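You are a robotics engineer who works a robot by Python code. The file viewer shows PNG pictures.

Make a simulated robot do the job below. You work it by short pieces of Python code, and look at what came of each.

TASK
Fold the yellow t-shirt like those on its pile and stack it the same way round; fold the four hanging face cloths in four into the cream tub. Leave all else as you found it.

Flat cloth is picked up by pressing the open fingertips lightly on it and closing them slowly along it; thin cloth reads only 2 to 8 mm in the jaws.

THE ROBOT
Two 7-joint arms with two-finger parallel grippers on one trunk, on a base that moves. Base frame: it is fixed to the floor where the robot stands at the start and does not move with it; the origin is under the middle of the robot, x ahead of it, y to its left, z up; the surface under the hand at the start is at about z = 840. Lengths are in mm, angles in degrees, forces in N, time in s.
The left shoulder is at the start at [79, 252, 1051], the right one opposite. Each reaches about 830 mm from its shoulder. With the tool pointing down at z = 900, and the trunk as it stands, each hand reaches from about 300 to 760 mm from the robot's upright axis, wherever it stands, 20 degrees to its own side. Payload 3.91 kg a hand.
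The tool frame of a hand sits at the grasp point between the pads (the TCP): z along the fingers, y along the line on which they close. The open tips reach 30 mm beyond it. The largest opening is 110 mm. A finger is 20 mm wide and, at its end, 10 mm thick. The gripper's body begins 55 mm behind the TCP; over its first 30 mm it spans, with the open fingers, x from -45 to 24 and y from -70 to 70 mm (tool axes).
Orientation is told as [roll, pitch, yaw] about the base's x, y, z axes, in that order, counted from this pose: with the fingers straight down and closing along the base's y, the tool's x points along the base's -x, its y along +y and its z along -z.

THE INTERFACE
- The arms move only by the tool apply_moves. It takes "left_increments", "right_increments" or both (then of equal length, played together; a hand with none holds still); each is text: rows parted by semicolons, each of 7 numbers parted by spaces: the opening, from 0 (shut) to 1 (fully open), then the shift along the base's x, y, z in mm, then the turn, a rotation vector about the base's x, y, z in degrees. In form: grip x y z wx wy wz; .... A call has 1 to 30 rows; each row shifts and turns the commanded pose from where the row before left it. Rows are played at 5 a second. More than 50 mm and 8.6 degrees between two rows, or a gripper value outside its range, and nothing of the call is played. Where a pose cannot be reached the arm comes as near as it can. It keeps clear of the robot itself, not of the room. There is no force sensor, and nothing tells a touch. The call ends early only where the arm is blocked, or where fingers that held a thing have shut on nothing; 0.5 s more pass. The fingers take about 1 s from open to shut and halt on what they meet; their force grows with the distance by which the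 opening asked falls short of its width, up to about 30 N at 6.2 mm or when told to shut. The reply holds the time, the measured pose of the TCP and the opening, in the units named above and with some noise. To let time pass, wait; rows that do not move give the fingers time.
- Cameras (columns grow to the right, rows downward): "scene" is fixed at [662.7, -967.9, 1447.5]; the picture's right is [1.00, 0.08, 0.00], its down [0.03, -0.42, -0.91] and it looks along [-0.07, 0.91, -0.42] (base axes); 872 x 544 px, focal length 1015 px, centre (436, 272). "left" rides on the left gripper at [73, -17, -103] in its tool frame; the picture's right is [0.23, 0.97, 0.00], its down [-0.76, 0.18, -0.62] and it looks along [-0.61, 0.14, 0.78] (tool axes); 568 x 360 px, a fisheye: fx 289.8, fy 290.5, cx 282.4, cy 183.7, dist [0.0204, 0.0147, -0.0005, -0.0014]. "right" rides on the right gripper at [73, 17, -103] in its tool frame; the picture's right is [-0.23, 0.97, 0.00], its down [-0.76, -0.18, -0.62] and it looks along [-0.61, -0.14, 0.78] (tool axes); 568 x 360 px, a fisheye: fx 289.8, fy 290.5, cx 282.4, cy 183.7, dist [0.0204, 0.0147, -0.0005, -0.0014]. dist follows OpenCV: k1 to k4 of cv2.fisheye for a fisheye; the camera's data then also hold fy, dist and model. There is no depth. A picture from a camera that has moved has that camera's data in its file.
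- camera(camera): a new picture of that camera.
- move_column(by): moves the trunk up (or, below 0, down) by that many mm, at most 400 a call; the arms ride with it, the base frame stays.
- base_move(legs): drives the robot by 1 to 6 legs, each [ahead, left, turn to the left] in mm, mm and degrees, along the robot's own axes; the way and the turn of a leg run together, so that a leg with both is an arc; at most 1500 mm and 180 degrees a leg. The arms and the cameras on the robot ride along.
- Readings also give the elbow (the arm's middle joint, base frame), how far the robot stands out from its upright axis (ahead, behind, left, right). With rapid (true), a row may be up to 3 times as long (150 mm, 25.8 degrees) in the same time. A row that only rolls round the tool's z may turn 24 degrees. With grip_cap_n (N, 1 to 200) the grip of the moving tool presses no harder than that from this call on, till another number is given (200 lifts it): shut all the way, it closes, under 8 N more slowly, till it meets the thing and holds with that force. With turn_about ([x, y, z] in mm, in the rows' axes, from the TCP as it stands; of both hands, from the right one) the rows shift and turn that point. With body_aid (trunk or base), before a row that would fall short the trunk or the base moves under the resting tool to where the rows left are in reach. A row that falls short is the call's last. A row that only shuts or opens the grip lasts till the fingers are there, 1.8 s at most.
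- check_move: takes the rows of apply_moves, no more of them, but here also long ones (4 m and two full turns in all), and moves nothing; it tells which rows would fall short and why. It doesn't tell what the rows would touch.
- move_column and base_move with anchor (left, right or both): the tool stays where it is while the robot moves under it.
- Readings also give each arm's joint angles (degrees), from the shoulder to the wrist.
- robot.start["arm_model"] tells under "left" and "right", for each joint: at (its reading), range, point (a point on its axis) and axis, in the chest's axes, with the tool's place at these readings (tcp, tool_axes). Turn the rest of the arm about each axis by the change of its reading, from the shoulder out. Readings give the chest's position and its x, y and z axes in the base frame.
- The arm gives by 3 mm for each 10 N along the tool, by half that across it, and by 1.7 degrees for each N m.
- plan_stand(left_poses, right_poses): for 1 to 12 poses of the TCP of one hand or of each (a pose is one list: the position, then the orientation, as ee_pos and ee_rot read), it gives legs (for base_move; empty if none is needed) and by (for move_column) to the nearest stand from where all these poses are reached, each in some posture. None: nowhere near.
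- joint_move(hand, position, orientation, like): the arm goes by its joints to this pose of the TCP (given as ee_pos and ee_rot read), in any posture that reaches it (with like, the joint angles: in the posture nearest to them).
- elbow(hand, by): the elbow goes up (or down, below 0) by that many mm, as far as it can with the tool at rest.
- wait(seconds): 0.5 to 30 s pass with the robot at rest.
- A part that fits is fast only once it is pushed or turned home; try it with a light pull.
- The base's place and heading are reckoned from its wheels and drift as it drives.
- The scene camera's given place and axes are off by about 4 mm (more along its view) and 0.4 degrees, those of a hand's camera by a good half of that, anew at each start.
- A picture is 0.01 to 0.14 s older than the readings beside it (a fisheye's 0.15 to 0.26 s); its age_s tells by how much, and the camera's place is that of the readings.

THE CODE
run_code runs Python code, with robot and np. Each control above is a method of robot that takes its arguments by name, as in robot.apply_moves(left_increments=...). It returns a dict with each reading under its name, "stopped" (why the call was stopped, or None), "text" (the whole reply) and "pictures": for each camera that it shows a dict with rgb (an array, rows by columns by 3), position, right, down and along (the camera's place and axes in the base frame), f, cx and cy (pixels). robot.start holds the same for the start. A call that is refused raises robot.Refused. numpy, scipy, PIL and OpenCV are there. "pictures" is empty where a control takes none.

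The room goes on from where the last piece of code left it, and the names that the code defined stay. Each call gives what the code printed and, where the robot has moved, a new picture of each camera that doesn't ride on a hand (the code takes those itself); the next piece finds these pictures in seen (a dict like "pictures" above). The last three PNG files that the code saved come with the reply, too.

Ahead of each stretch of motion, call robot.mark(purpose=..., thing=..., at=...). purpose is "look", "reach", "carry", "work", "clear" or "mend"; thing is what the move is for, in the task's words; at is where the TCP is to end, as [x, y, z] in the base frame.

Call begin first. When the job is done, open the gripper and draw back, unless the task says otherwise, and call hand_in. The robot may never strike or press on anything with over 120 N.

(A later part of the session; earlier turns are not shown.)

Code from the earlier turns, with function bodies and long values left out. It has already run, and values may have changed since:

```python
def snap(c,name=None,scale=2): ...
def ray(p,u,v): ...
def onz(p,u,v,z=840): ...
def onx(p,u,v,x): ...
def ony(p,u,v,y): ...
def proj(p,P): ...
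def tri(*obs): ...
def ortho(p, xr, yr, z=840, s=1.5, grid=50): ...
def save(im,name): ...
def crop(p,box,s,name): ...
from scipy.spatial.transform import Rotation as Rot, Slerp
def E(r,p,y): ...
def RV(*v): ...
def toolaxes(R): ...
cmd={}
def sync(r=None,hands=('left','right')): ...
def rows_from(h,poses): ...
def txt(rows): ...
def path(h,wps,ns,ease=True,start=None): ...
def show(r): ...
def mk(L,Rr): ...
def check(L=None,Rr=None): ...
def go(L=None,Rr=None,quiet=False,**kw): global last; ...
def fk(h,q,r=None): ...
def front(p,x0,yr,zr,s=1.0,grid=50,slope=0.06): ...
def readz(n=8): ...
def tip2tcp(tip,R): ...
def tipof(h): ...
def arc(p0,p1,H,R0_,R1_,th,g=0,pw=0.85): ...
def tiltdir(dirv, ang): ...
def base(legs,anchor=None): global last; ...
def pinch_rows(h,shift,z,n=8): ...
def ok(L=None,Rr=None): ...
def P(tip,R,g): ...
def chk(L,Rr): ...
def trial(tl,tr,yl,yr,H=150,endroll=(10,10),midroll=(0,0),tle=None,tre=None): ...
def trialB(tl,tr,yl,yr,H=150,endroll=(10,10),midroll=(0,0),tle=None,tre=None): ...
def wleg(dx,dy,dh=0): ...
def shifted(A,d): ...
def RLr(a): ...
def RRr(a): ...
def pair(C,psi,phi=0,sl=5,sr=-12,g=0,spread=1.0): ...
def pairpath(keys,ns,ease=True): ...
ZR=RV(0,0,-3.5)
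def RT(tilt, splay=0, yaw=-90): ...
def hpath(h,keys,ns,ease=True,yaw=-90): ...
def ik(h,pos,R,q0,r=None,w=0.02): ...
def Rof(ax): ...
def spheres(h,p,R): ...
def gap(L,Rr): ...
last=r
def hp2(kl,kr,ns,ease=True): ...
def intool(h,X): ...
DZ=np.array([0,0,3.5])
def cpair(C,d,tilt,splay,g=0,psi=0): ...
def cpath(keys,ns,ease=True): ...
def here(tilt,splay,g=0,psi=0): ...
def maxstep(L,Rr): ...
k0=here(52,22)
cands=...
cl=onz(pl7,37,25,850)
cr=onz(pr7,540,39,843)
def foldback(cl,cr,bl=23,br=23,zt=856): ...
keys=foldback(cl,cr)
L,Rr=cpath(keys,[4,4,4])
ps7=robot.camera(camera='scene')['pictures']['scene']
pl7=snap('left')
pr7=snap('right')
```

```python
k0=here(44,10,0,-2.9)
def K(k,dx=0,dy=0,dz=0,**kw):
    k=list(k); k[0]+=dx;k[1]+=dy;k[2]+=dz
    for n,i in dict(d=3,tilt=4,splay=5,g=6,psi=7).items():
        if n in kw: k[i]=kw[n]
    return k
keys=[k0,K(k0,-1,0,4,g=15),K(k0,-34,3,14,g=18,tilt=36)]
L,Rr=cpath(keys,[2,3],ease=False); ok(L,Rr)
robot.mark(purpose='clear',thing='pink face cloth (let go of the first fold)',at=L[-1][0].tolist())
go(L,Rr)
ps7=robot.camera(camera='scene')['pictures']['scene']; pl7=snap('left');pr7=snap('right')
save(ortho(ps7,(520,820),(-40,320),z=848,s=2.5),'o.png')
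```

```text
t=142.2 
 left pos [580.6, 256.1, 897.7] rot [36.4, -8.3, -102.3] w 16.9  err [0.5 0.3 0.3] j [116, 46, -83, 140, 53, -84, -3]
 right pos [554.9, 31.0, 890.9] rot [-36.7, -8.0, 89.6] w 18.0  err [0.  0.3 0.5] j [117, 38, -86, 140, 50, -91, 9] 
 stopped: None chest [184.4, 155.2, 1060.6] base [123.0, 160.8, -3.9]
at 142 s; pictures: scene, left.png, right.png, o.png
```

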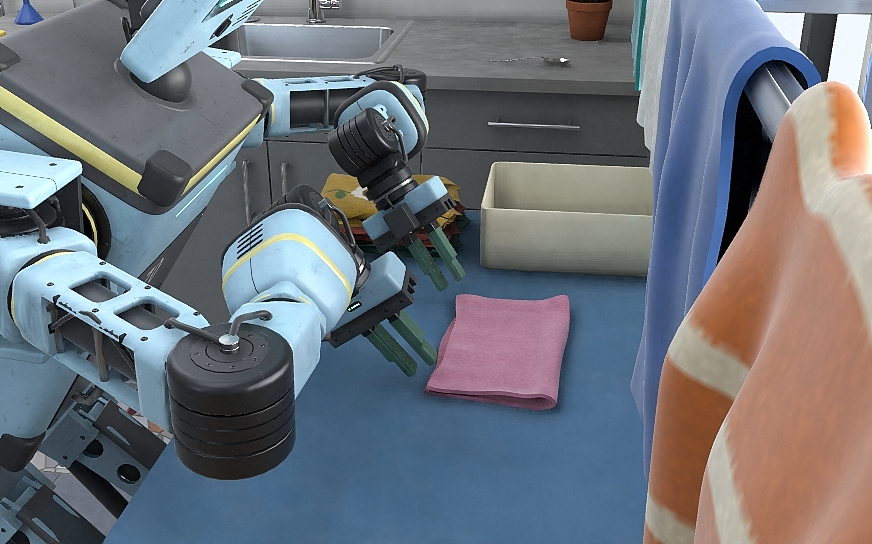

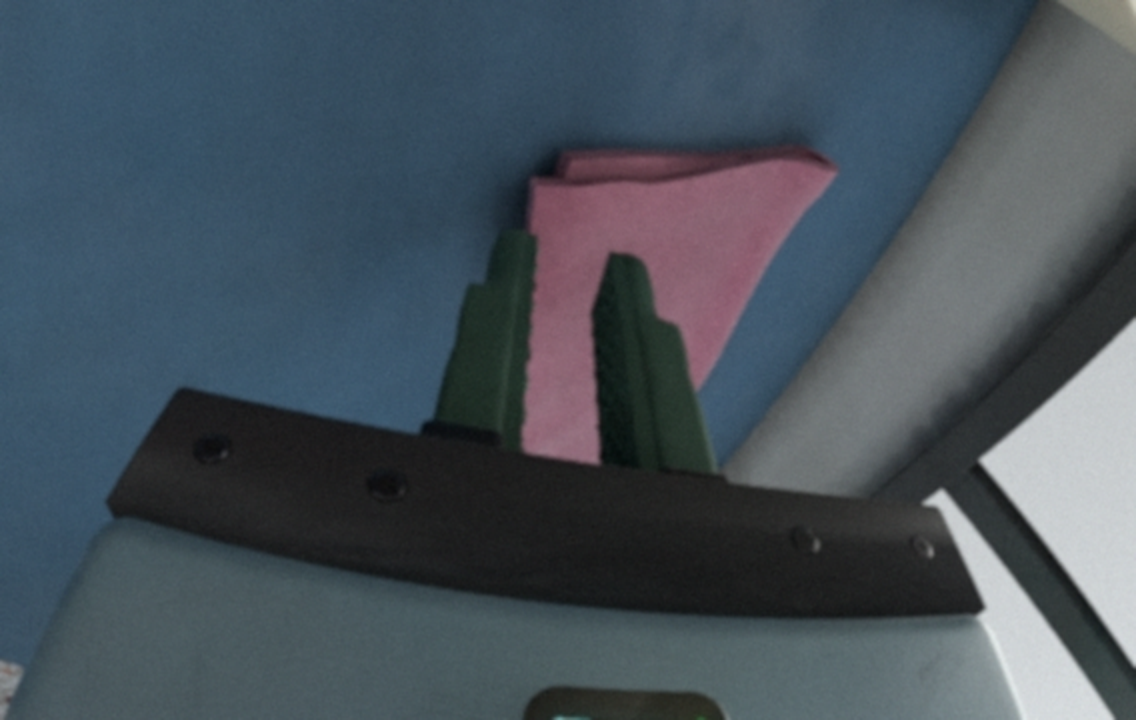

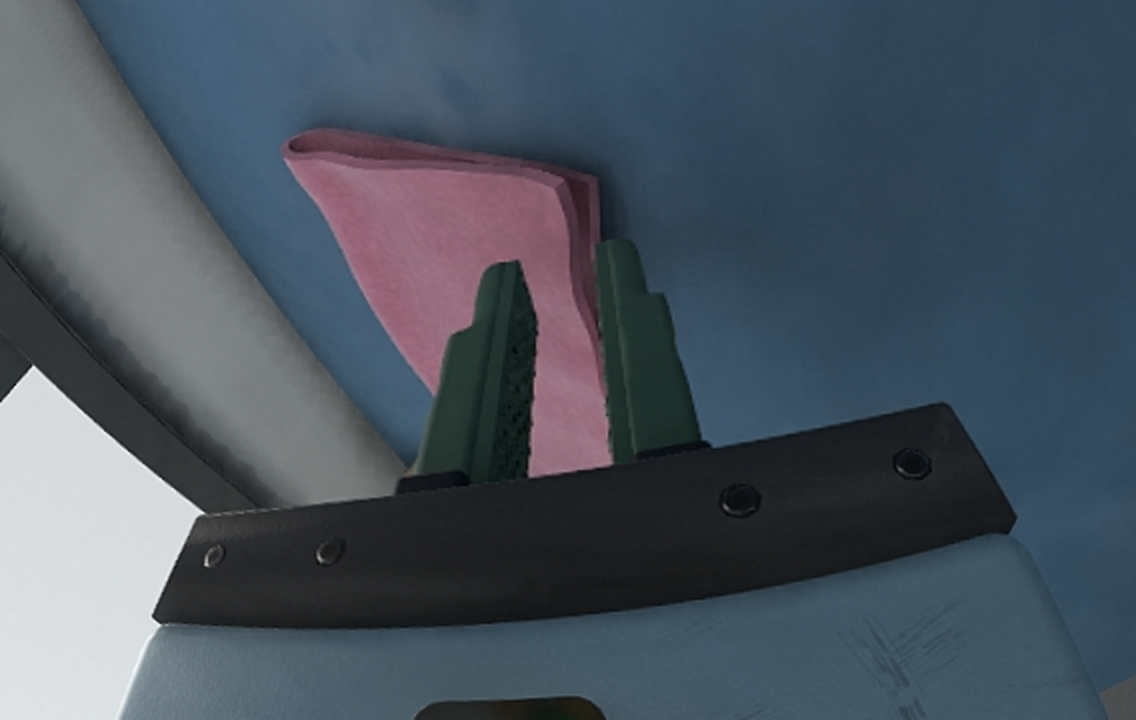

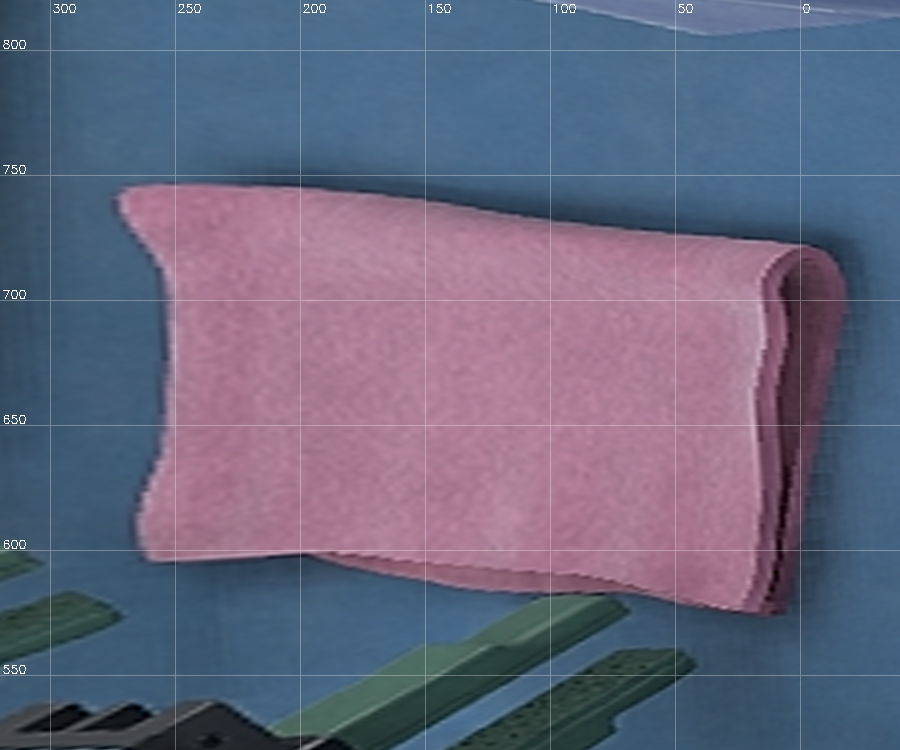

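```python
def midposes(C,d,ang,z,g,sl=6,sr=14):
    psi=-90+3.5+ang; Rz=RV(0,0,psi); u=Rz.apply(ZR.apply([0,1,0])); C=np.array([C[0],C[1],z])
    return P(C+d*u+DZ,Rz*RT(0,sl,-90),g/110),P(C-d*u-DZ,Rz*RT(0,-sr,90),g/110)
def tohover(C,d,ang,g=48,z=905):
    a,b=midposes(C,d,ang,z,g); out=[]
    for h,t,bow in (('left',a,[25,15,28]),('right',b,[-12,-12,22])):
        p0=tipof(h); p1=t[0]+30*toolaxes(t[1])[:,2]
        Rm=Slerp([0,1],Rot.concatenate([cmd[h][1],t[1]]))(0.5)
        out.append(path(h,[P((p0+p1)/2+bow,Rm,t[2]),t],[7,7]))
    return out
L,Rr=tohover((662,134),56,-5.5)
print(maxstep(L,Rr),gap(L,Rr)); ok(L,Rr)
robot.mark(purpose='reach',thing='pink face cloth (middle line)',at=L[-1][0].tolist())
go(L,Rr)
pl7=snap('left');pr7=snap('right')
save(np.hstack([ortho(pl7,(540,780),(-20,290),z=852,s=2.5),ortho(pr7,(540,780),(-20,290),z=845,s=2.5)]),'o.png')
```

```text
(np.float64(21.2), np.float64(7.4)) [144. 137. 130. 122. 114. 106.  97.  87.  77.  67.  58.  50.  45.  44.]
t=145.6 
 left pos [721.3, 128.9, 938.9] rot [0.0, -6.3, 174.6] w 48.4  err [0.4 0.6 0.6] j [129, 2, -85, 53, 96, -102, -129]
 right pos [599.6, 140.7, 931.0] rot [0.0, -14.0, -5.6] w 48.2  err [0.6 0.6 0.4] j [124, 11, -80, 103, 79, -100, 91] 
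 stopped: None chest [184.3, 155.2, 1060.1] base [123.0, 160.8, -3.9]
at 146 s; pictures: scene, left.png, right.png, o.png
```

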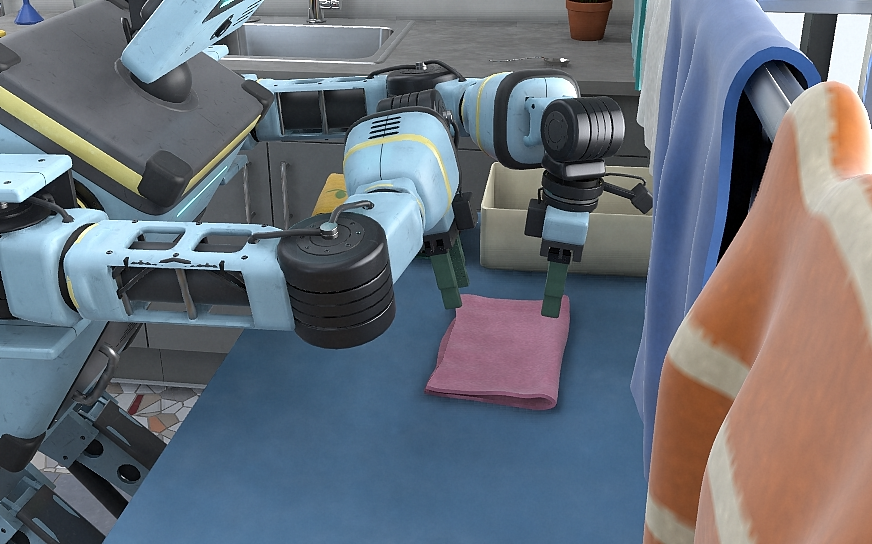

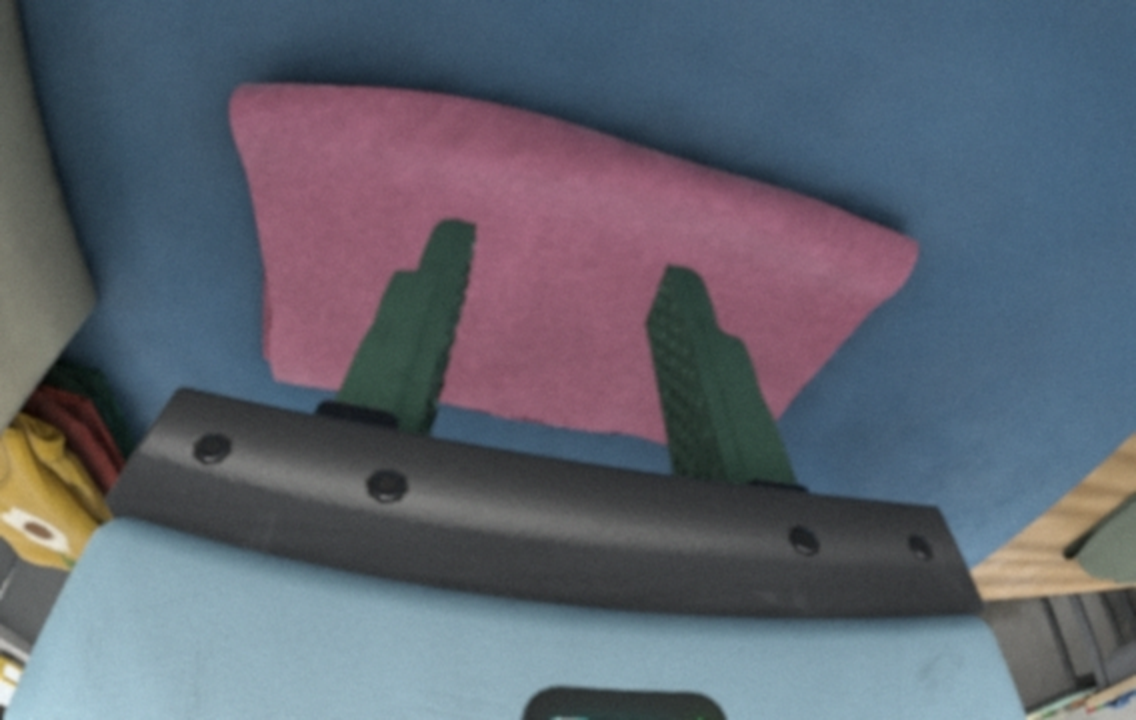

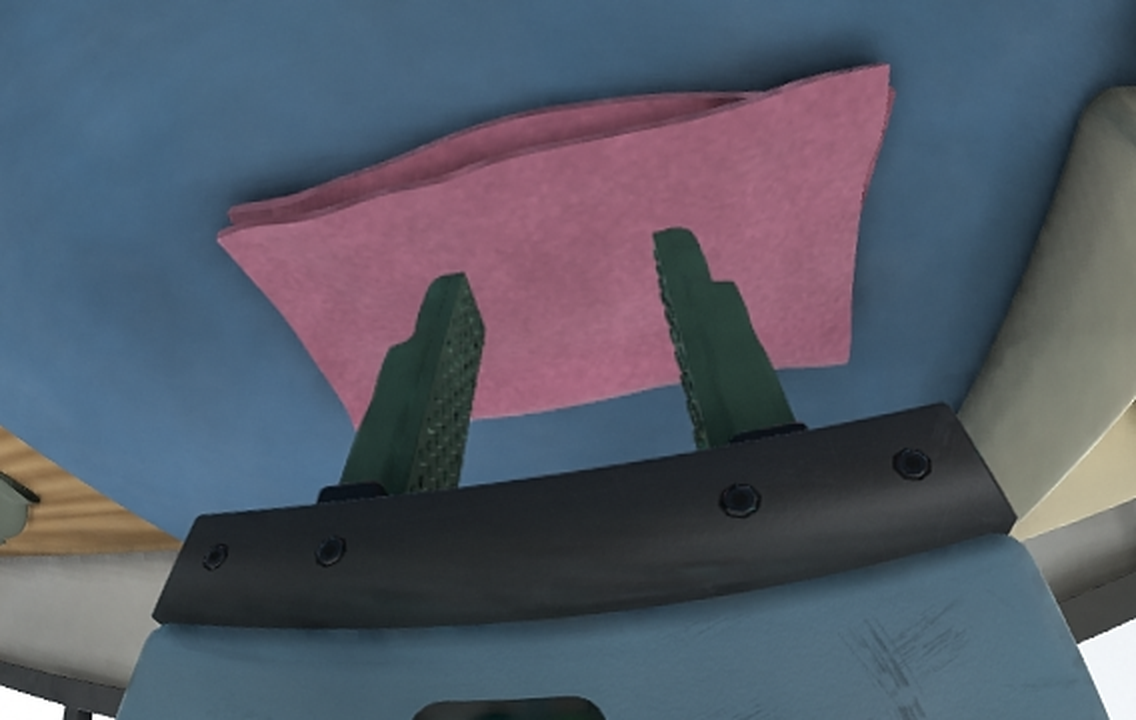

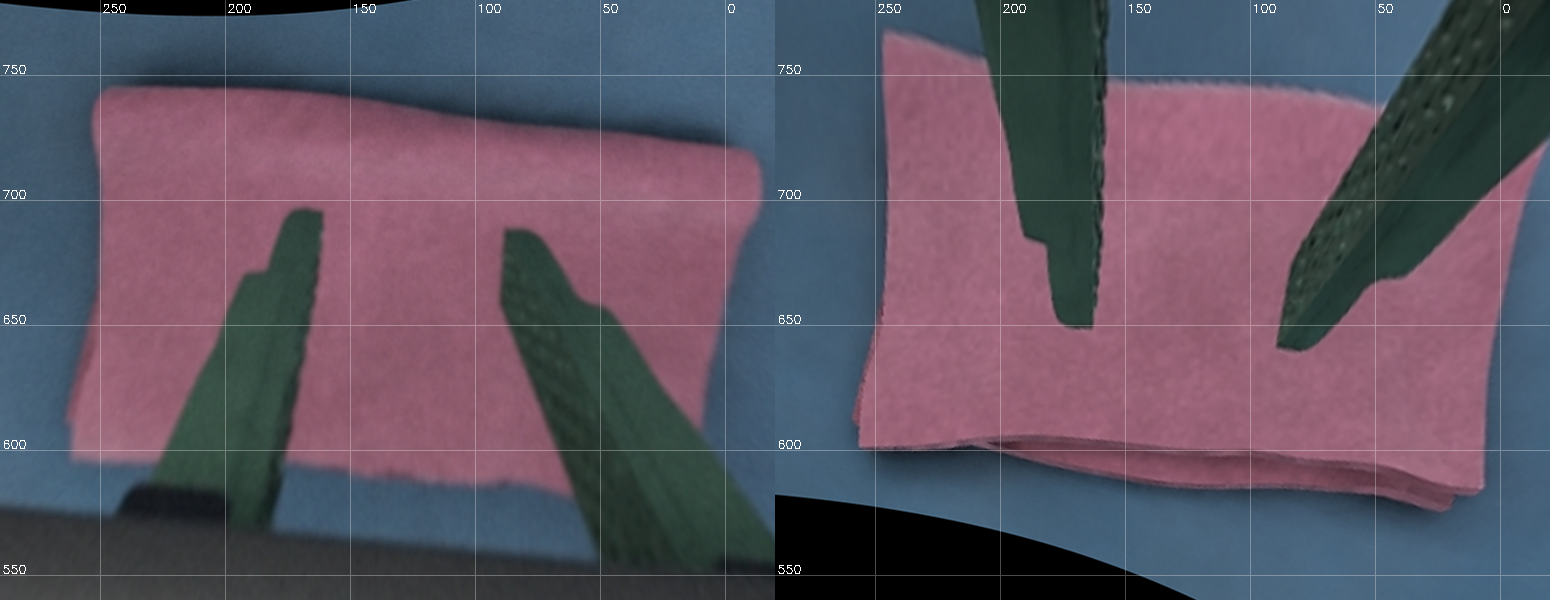

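```python
def press(tl,tr,ang,g=48,sl=6,sr=12):
    a,b=midposes((0,0),0,ang,0,g,sl,sr)
    L=path('left',[P(tl,a[1],g/110)],[4]); Rr=path('right',[P(tr,b[1],g/110)],[4])
    ok(L,Rr); return go(L,Rr)
r=press((717,121,849),(605,134,842),-6.5)
pl7=snap('left');pr7=snap('right')
```

```text
t=146.8 
 left pos [719.8, 121.3, 882.5] rot [0.0, -6.1, 173.5] w 48.2  err [-0.3  0.7  3.7] j [124, 1, -88, 54, 94, -96, -129]
 right pos [598.5, 135.2, 873.9] rot [0.1, -12.3, -6.4] w 48.2  err [-0.3  0.5  2.6] j [119, 13, -84, 104, 75, -96, 92] 
 stopped: None chest [183.2, 155.1, 1059.5] base [123.0, 160.8, -3.9]
at 147 s; pictures: scene, left.png, right.png
```

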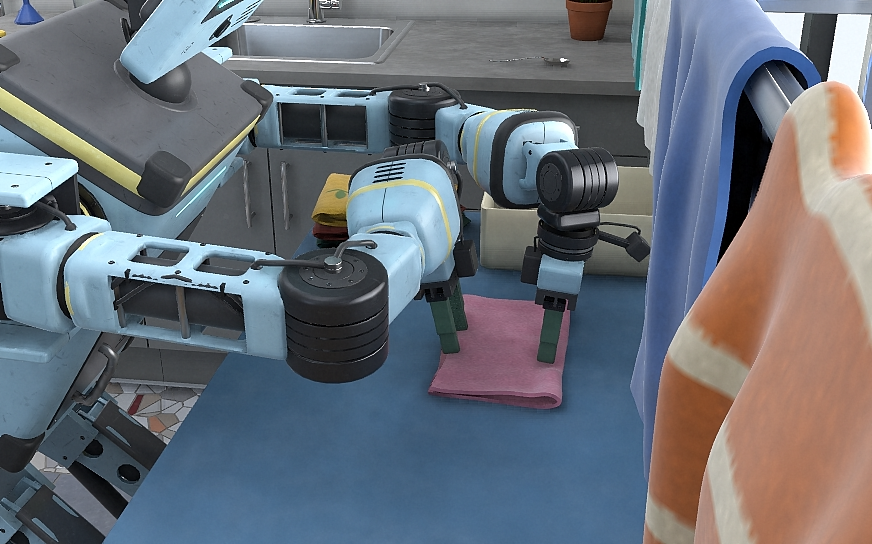

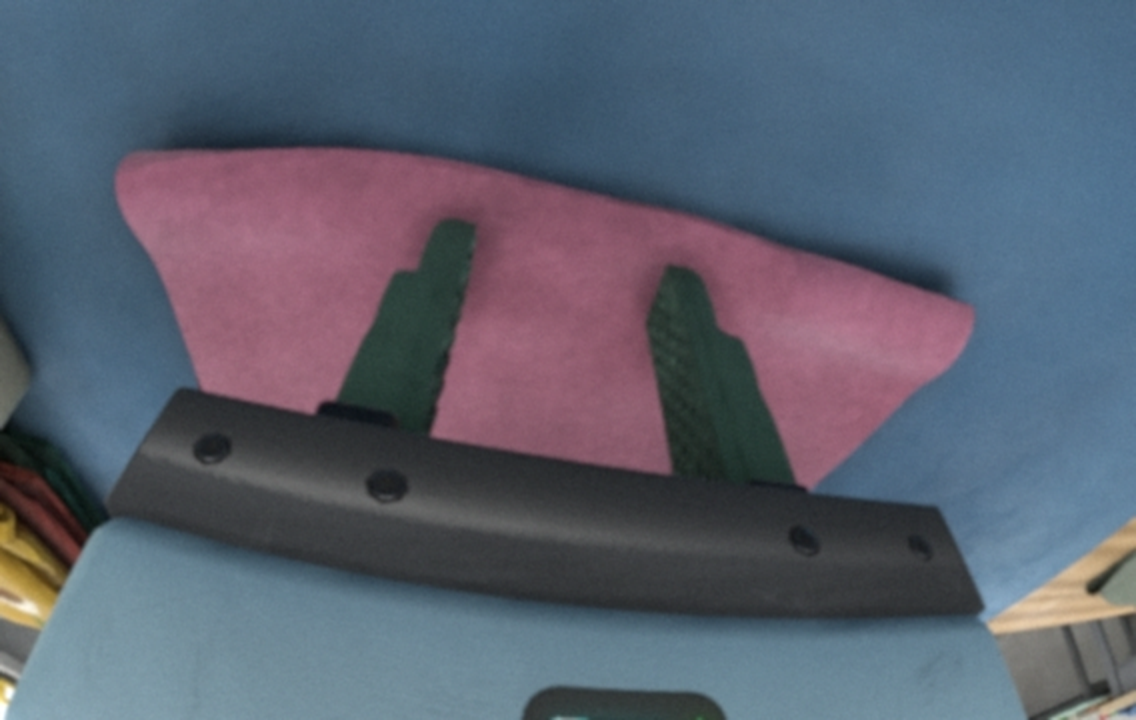

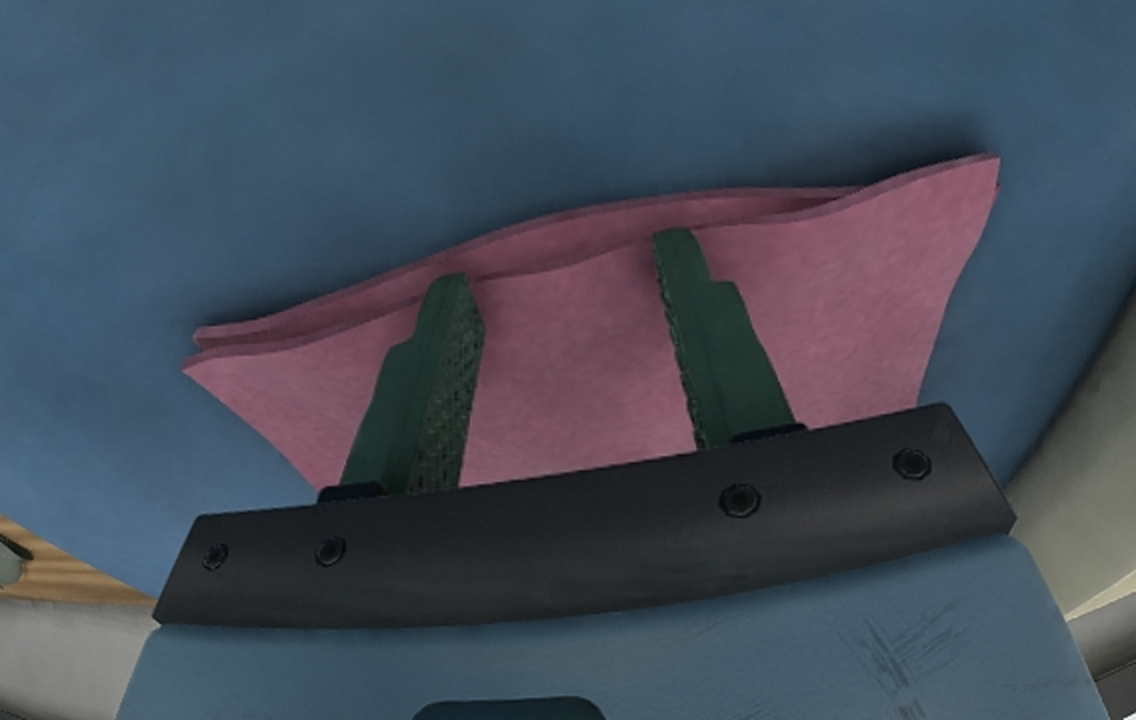

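```python
def closeboth(give=2.3,n=10):
    out=[]
    for h in ('left','right'):
        p=cmd[h][0].copy(); p[2]=last[h+'_ee_pos'][2]-give; g0=cmd[h][2]
        out.append([(p,cmd[h][1],g0*max(0,1-i/n)) for i in range(1,n+2)])
    return go(*out)
robot.mark(purpose='work',thing='pink face cloth (pinch the middle line)',at=cmd['left'][0].tolist())
r=closeboth()
pl7=snap('left');pr7=snap('right')
```

```text
t=150.9 
 left pos [719.9, 120.8, 884.4] rot [0.2, -6.0, 173.4] w 9.7  err [-0.2  0.2  4.2] j [124, 1, -87, 54, 94, -97, -129]
 right pos [598.9, 135.3, 874.9] rot [0.4, -12.1, -6.7] w 9.7  err [0.1 0.6 3.3] j [119, 13, -84, 103, 76, -96, 92] 
 stopped: None chest [183.4, 155.2, 1059.4] base [123.0, 160.8, -3.9]
at 151 s; pictures: scene, left.png, right.png
```

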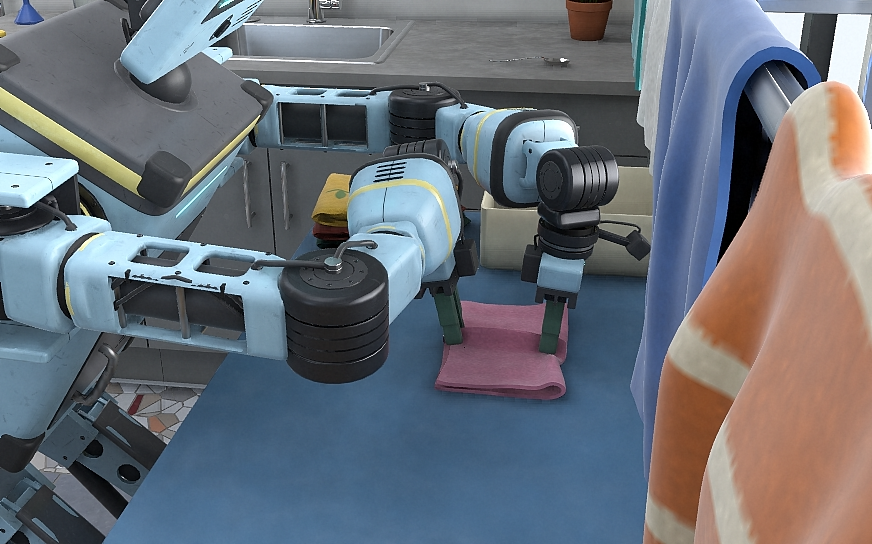

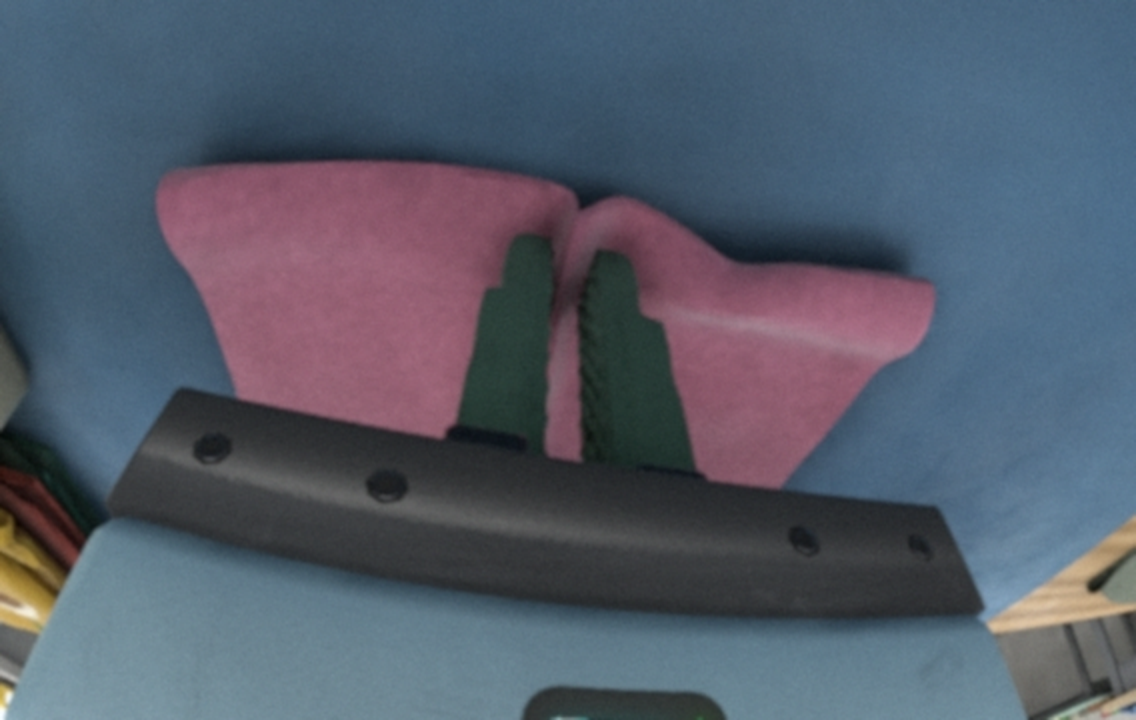

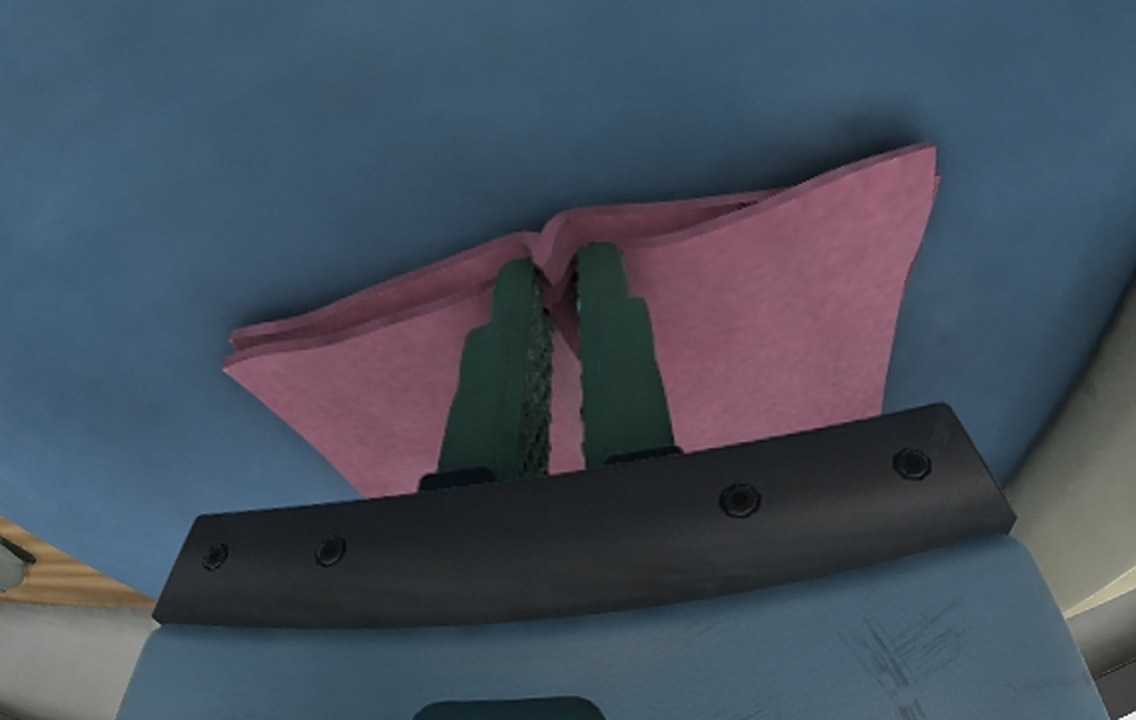

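```python
k0=here(0,9,0,-93); print(np.round(k0))
d=k0[3]
keys=[k0,[657,135,940,d,0,9,0,-85],[650,150,1015,d,3,10,0,-50],[650,165,1072,d,8,11,0,0]]
L,Rr=cpath(keys,[5,6,8]); print(maxstep(L,Rr),gap(L,Rr).min()); ok(L,Rr)
robot.mark(purpose='work',thing='pink face cloth (fold in four by lifting its middle)',at=L[-1][0].tolist())
go(L,Rr)
ps7=robot.camera(camera='scene')['pictures']['scene'];pl7=snap('left');pr7=snap('right')
crop(ps7,(400,100,600,300),5,'c.png')
```

```text
[661. 128. 846.  56.   0.   9.   0. -93.]
(np.float64(21.4), np.float64(7.5)) 41.0
t=155.2 
 left pos [650.4, 227.5, 1104.6] rot [7.9, -11.0, -94.8] w 7.5  err [ 0.7  0.3 -0.1] j [146, 29, -80, 90, 108, -97, -24]
 right pos [642.3, 103.8, 1098.2] rot [-8.2, -10.9, 88.3] w 7.7  err [0.2 0.5 0.5] j [138, 15, -69, 84, 98, -103, -19] 
 stopped: None chest [184.3, 154.8, 1060.1] base [123.0, 160.8, -3.9]
at 156 s; pictures: scene, left.png, right.png, c.png
```

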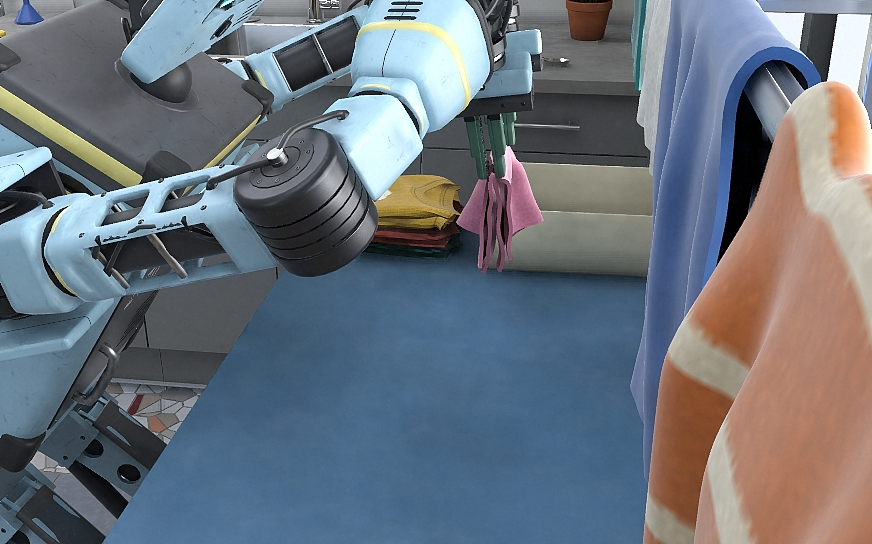

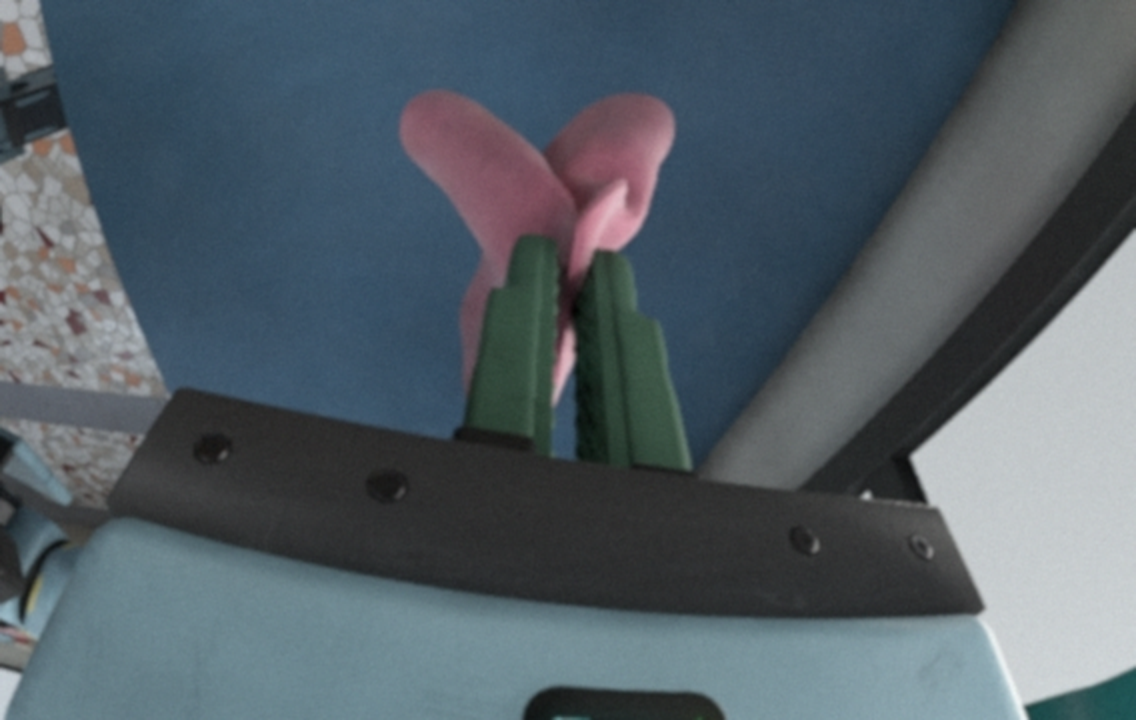

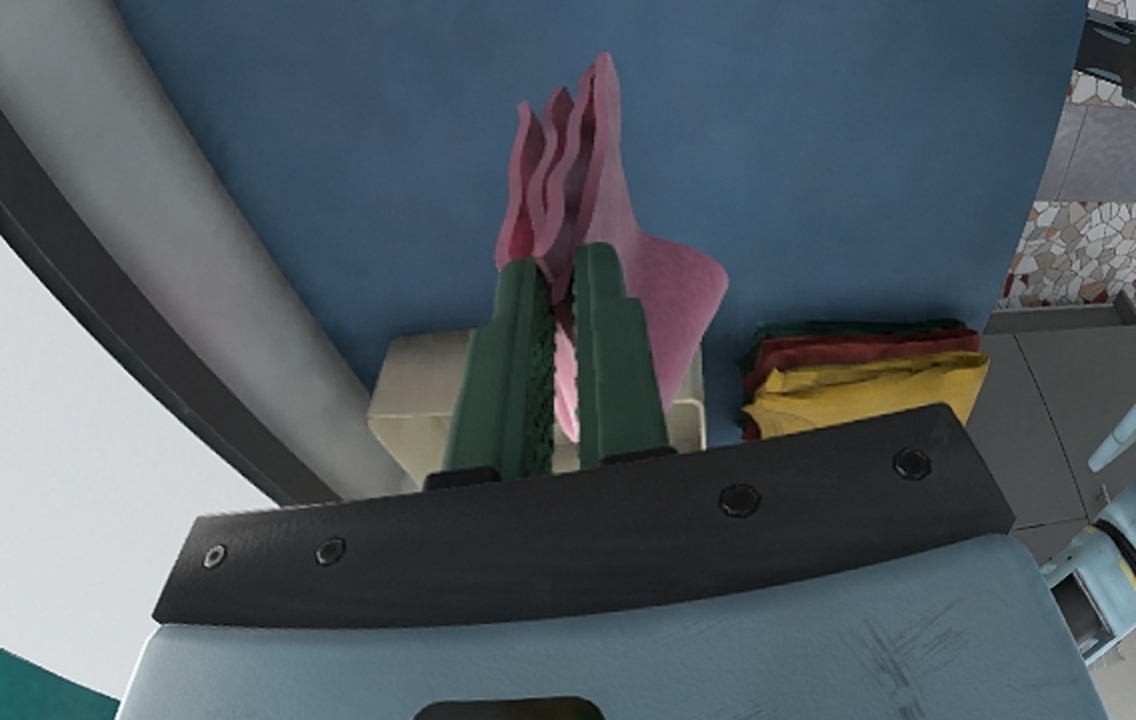

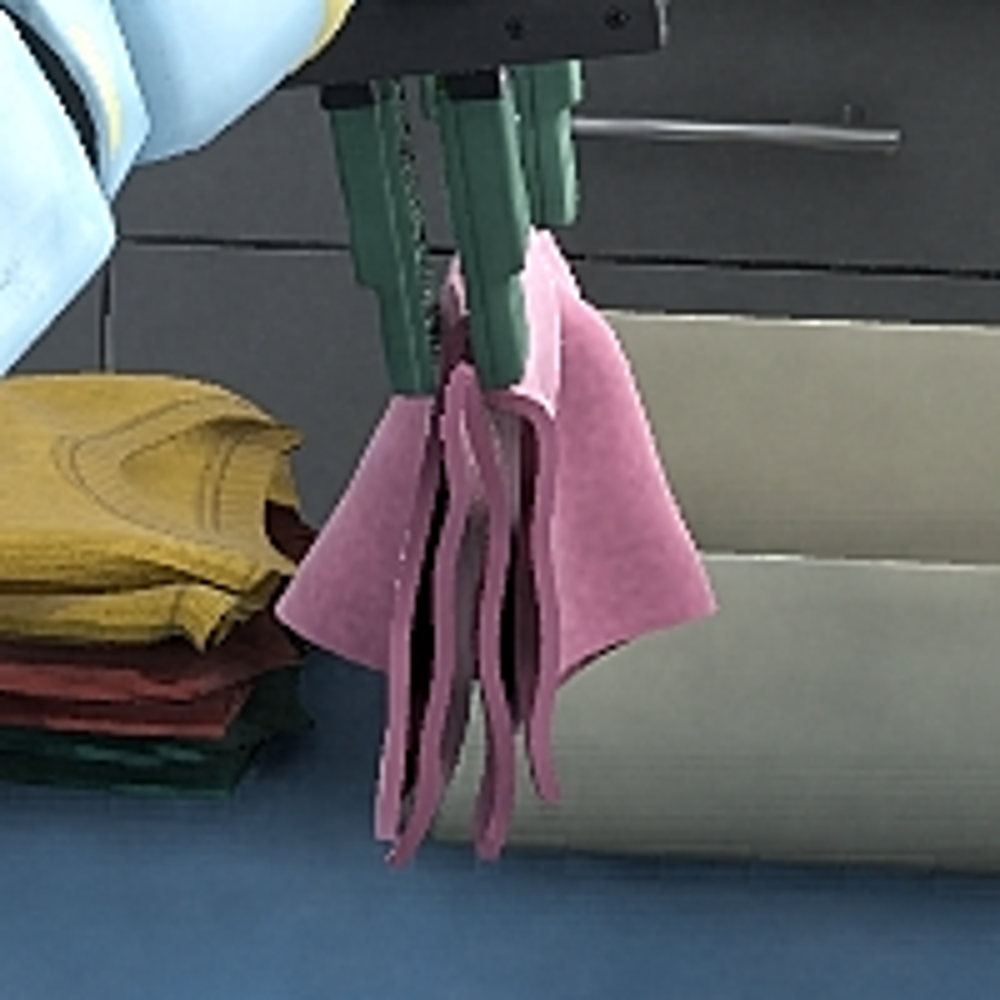

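```python
robot.mark(purpose='carry',thing='pink face cloth into the cream tub',at=[875,505,915])
r=base([wleg(25,300,0.3)])
ps7=robot.camera(camera='scene')['pictures']['scene'];pl7=snap('left');pr7=snap('right')
print(tipof('left'),tipof('right'))
save(np.hstack([ortho(pl7,(580,980),(310,620),z=948,s=2),ortho(pr7,(580,980),(310,620),z=941,s=2)]),'o.png')
```

```text
t=162.6 
 left pos [670.1, 478.6, 1104.8] rot [7.9, -11.0, -94.8] w 7.5  err [ 20.4 251.4   0.1] j [146, 29, -79, 90, 108, -97, -24]
 right pos [662.5, 354.6, 1098.1] rot [-8.3, -10.9, 88.2] w 7.7  err [ 20.4 251.3   0.4] j [138, 15, -69, 84, 98, -103, -18] 
 stopped: stopped in leg 1: the robot was blocked (the scanner: something stands in the base's way); the commanded pose is now the measured one chest [204.2, 405.5, 1060.3] base [142.7, 412.3, -3.8]
[ 673.7  472.6 1075.6] [ 667.   360.1 1068.9]
at 163 s; pictures: scene, left.png, right.png, o.png
```

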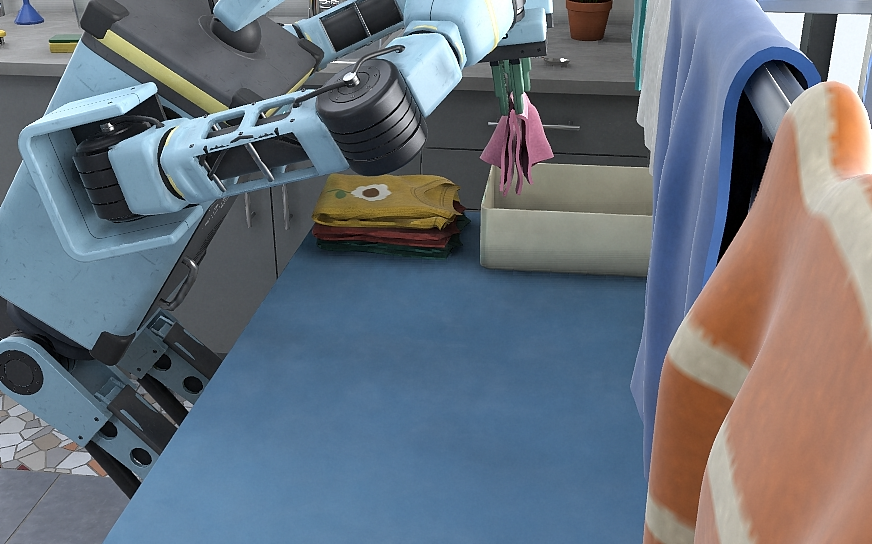

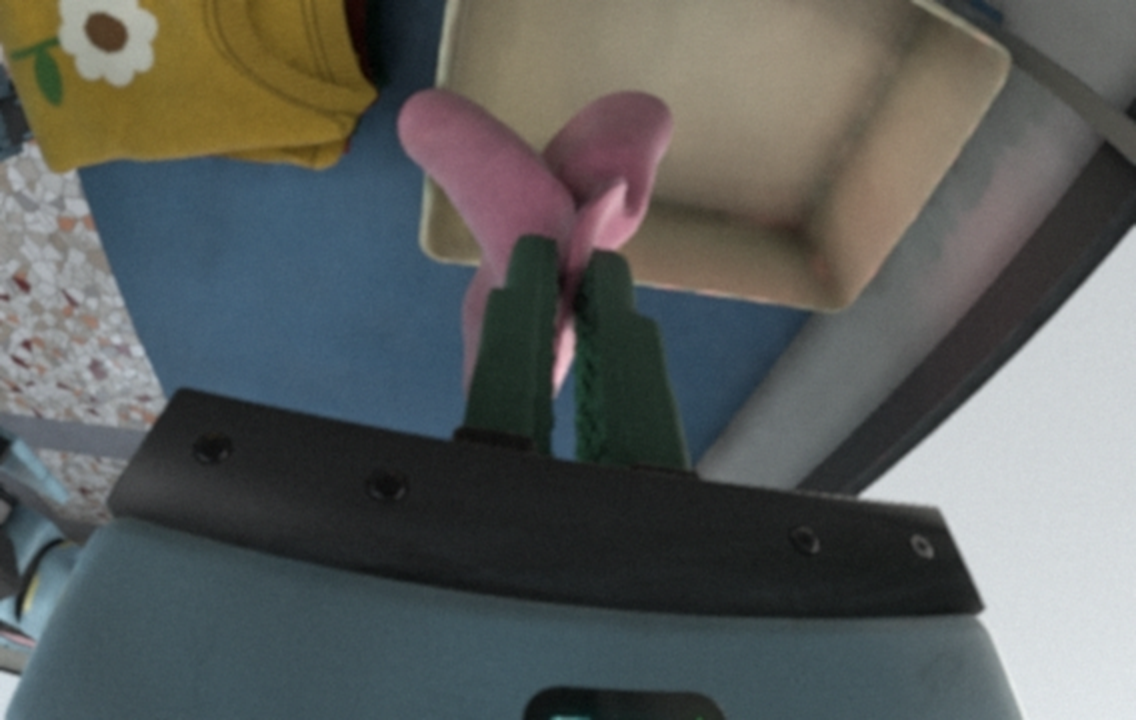

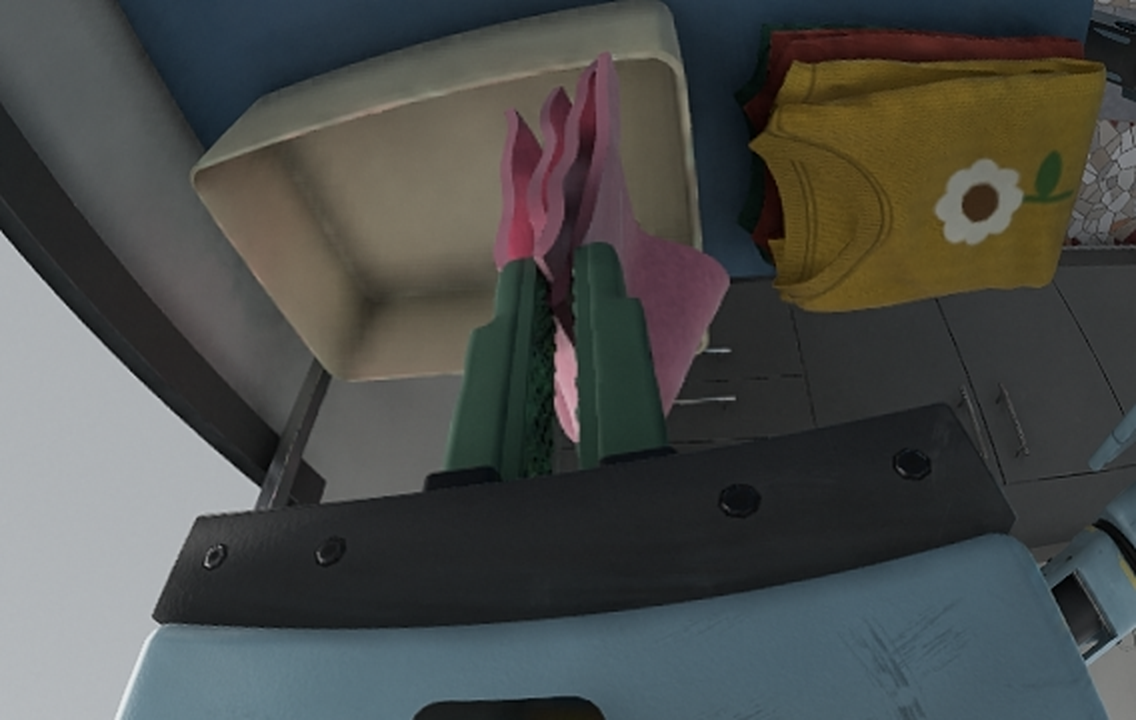

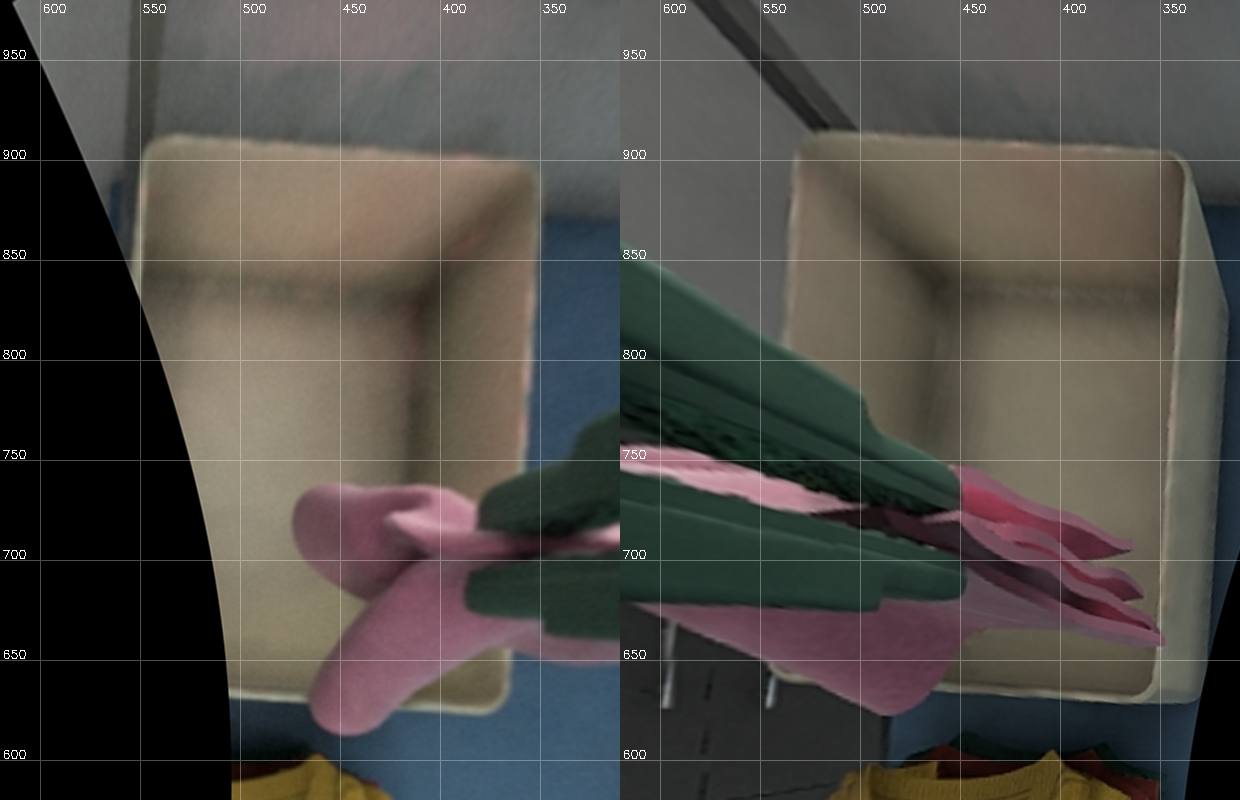

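```python
def ty(x): return 452-0.06*(x-750)
def T(x,z,tilt=0,splay=7,g=0): return [x,ty(x),z,d,tilt,splay,g,0]
k0=here(8,11)
keys=[k0,[612,448,1058,d,0,11,0,0],T(590,1012,-5,10),T(640,1004,-6,8),T(682,988,-6),T(708,955,-5),T(724,912,-2,6),T(745,886,0,6)]
L,Rr=cpath(keys,[3,3,3,2,2,2,3]); print(maxstep(L,Rr),gap(L,Rr).min())
print(chk(L,Rr))
a=cpair(T(862,885,8,6)[:3],*T(862,885,8,6)[3:]); b=cpair(T(885,950,10,6)[:3],*T(885,950,10,6)[3:])
print(chk(L+[a[0],b[0]],Rr+[a[1],b[1]]))
```

```text
(np.float64(26.6), np.float64(2.8)) 30.0
every row is in reach
right hand would fall short: row 19, 20 (row 19: the arm would meet the robot's body; short by 30.0 mm and 2.0 degrees; no clear posture reaches the last pose from here; it does with the base 100.0 mm ahead and 0.0 to the left; it does with the tool turned by [-1.0, -30.0, -3.0] degrees about the base axes; with body_aid the robot looks for a place from which the rows are in reach)
at 164 s; pictures: scene
```

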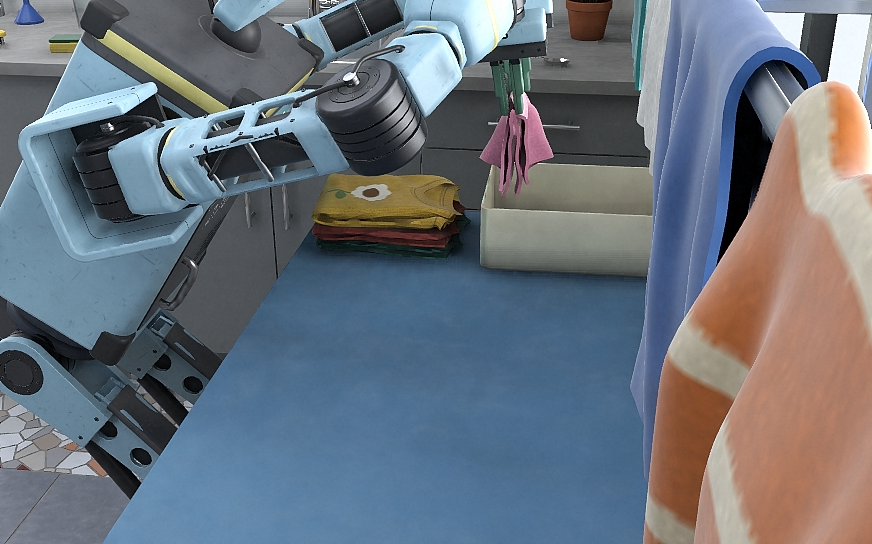

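```python
for tl_,x_ in ((15,858),(20,858),(24,862)):
    a=cpair(T(x_,892,tl_,7)[:3],*T(x_,892,tl_,7)[3:]); b=cpair(T(x_+18,900,tl_+6,7)[:3],*T(x_+18,900,tl_+6,7)[3:])
    print(tl_,x_,chk(L+[a[0],b[0]],Rr+[a[1],b[1]])[:150])
go(L[:13],Rr[:13])
ps7=robot.camera(camera='scene')['pictures']['scene'];pl7=snap('left');pr7=snap('right')
crop(ps7,(430,80,660,290),5,'c.png')
```

```text
15 858 every row is in reach
20 858 every row is in reach
24 862 every row is in reach
t=166.8 
 left pos [717.9, 514.0, 977.7] rot [-4.4, -6.7, -93.1] w 7.3  err [-0.4  0.  -0.4] j [134, 29, -86, 82, 106, -97, -35]
 right pos [711.6, 394.5, 970.9] rot [4.8, -7.1, 85.9] w 7.7  err [ 0.6  0.2 -0.2] j [130, 4, -80, 64, 99, -99, -28] 
 stopped: None chest [204.5, 405.3, 1059.6] base [142.7, 412.3, -3.8]
at 167 s; pictures: scene, left.png, right.png, c.png
```

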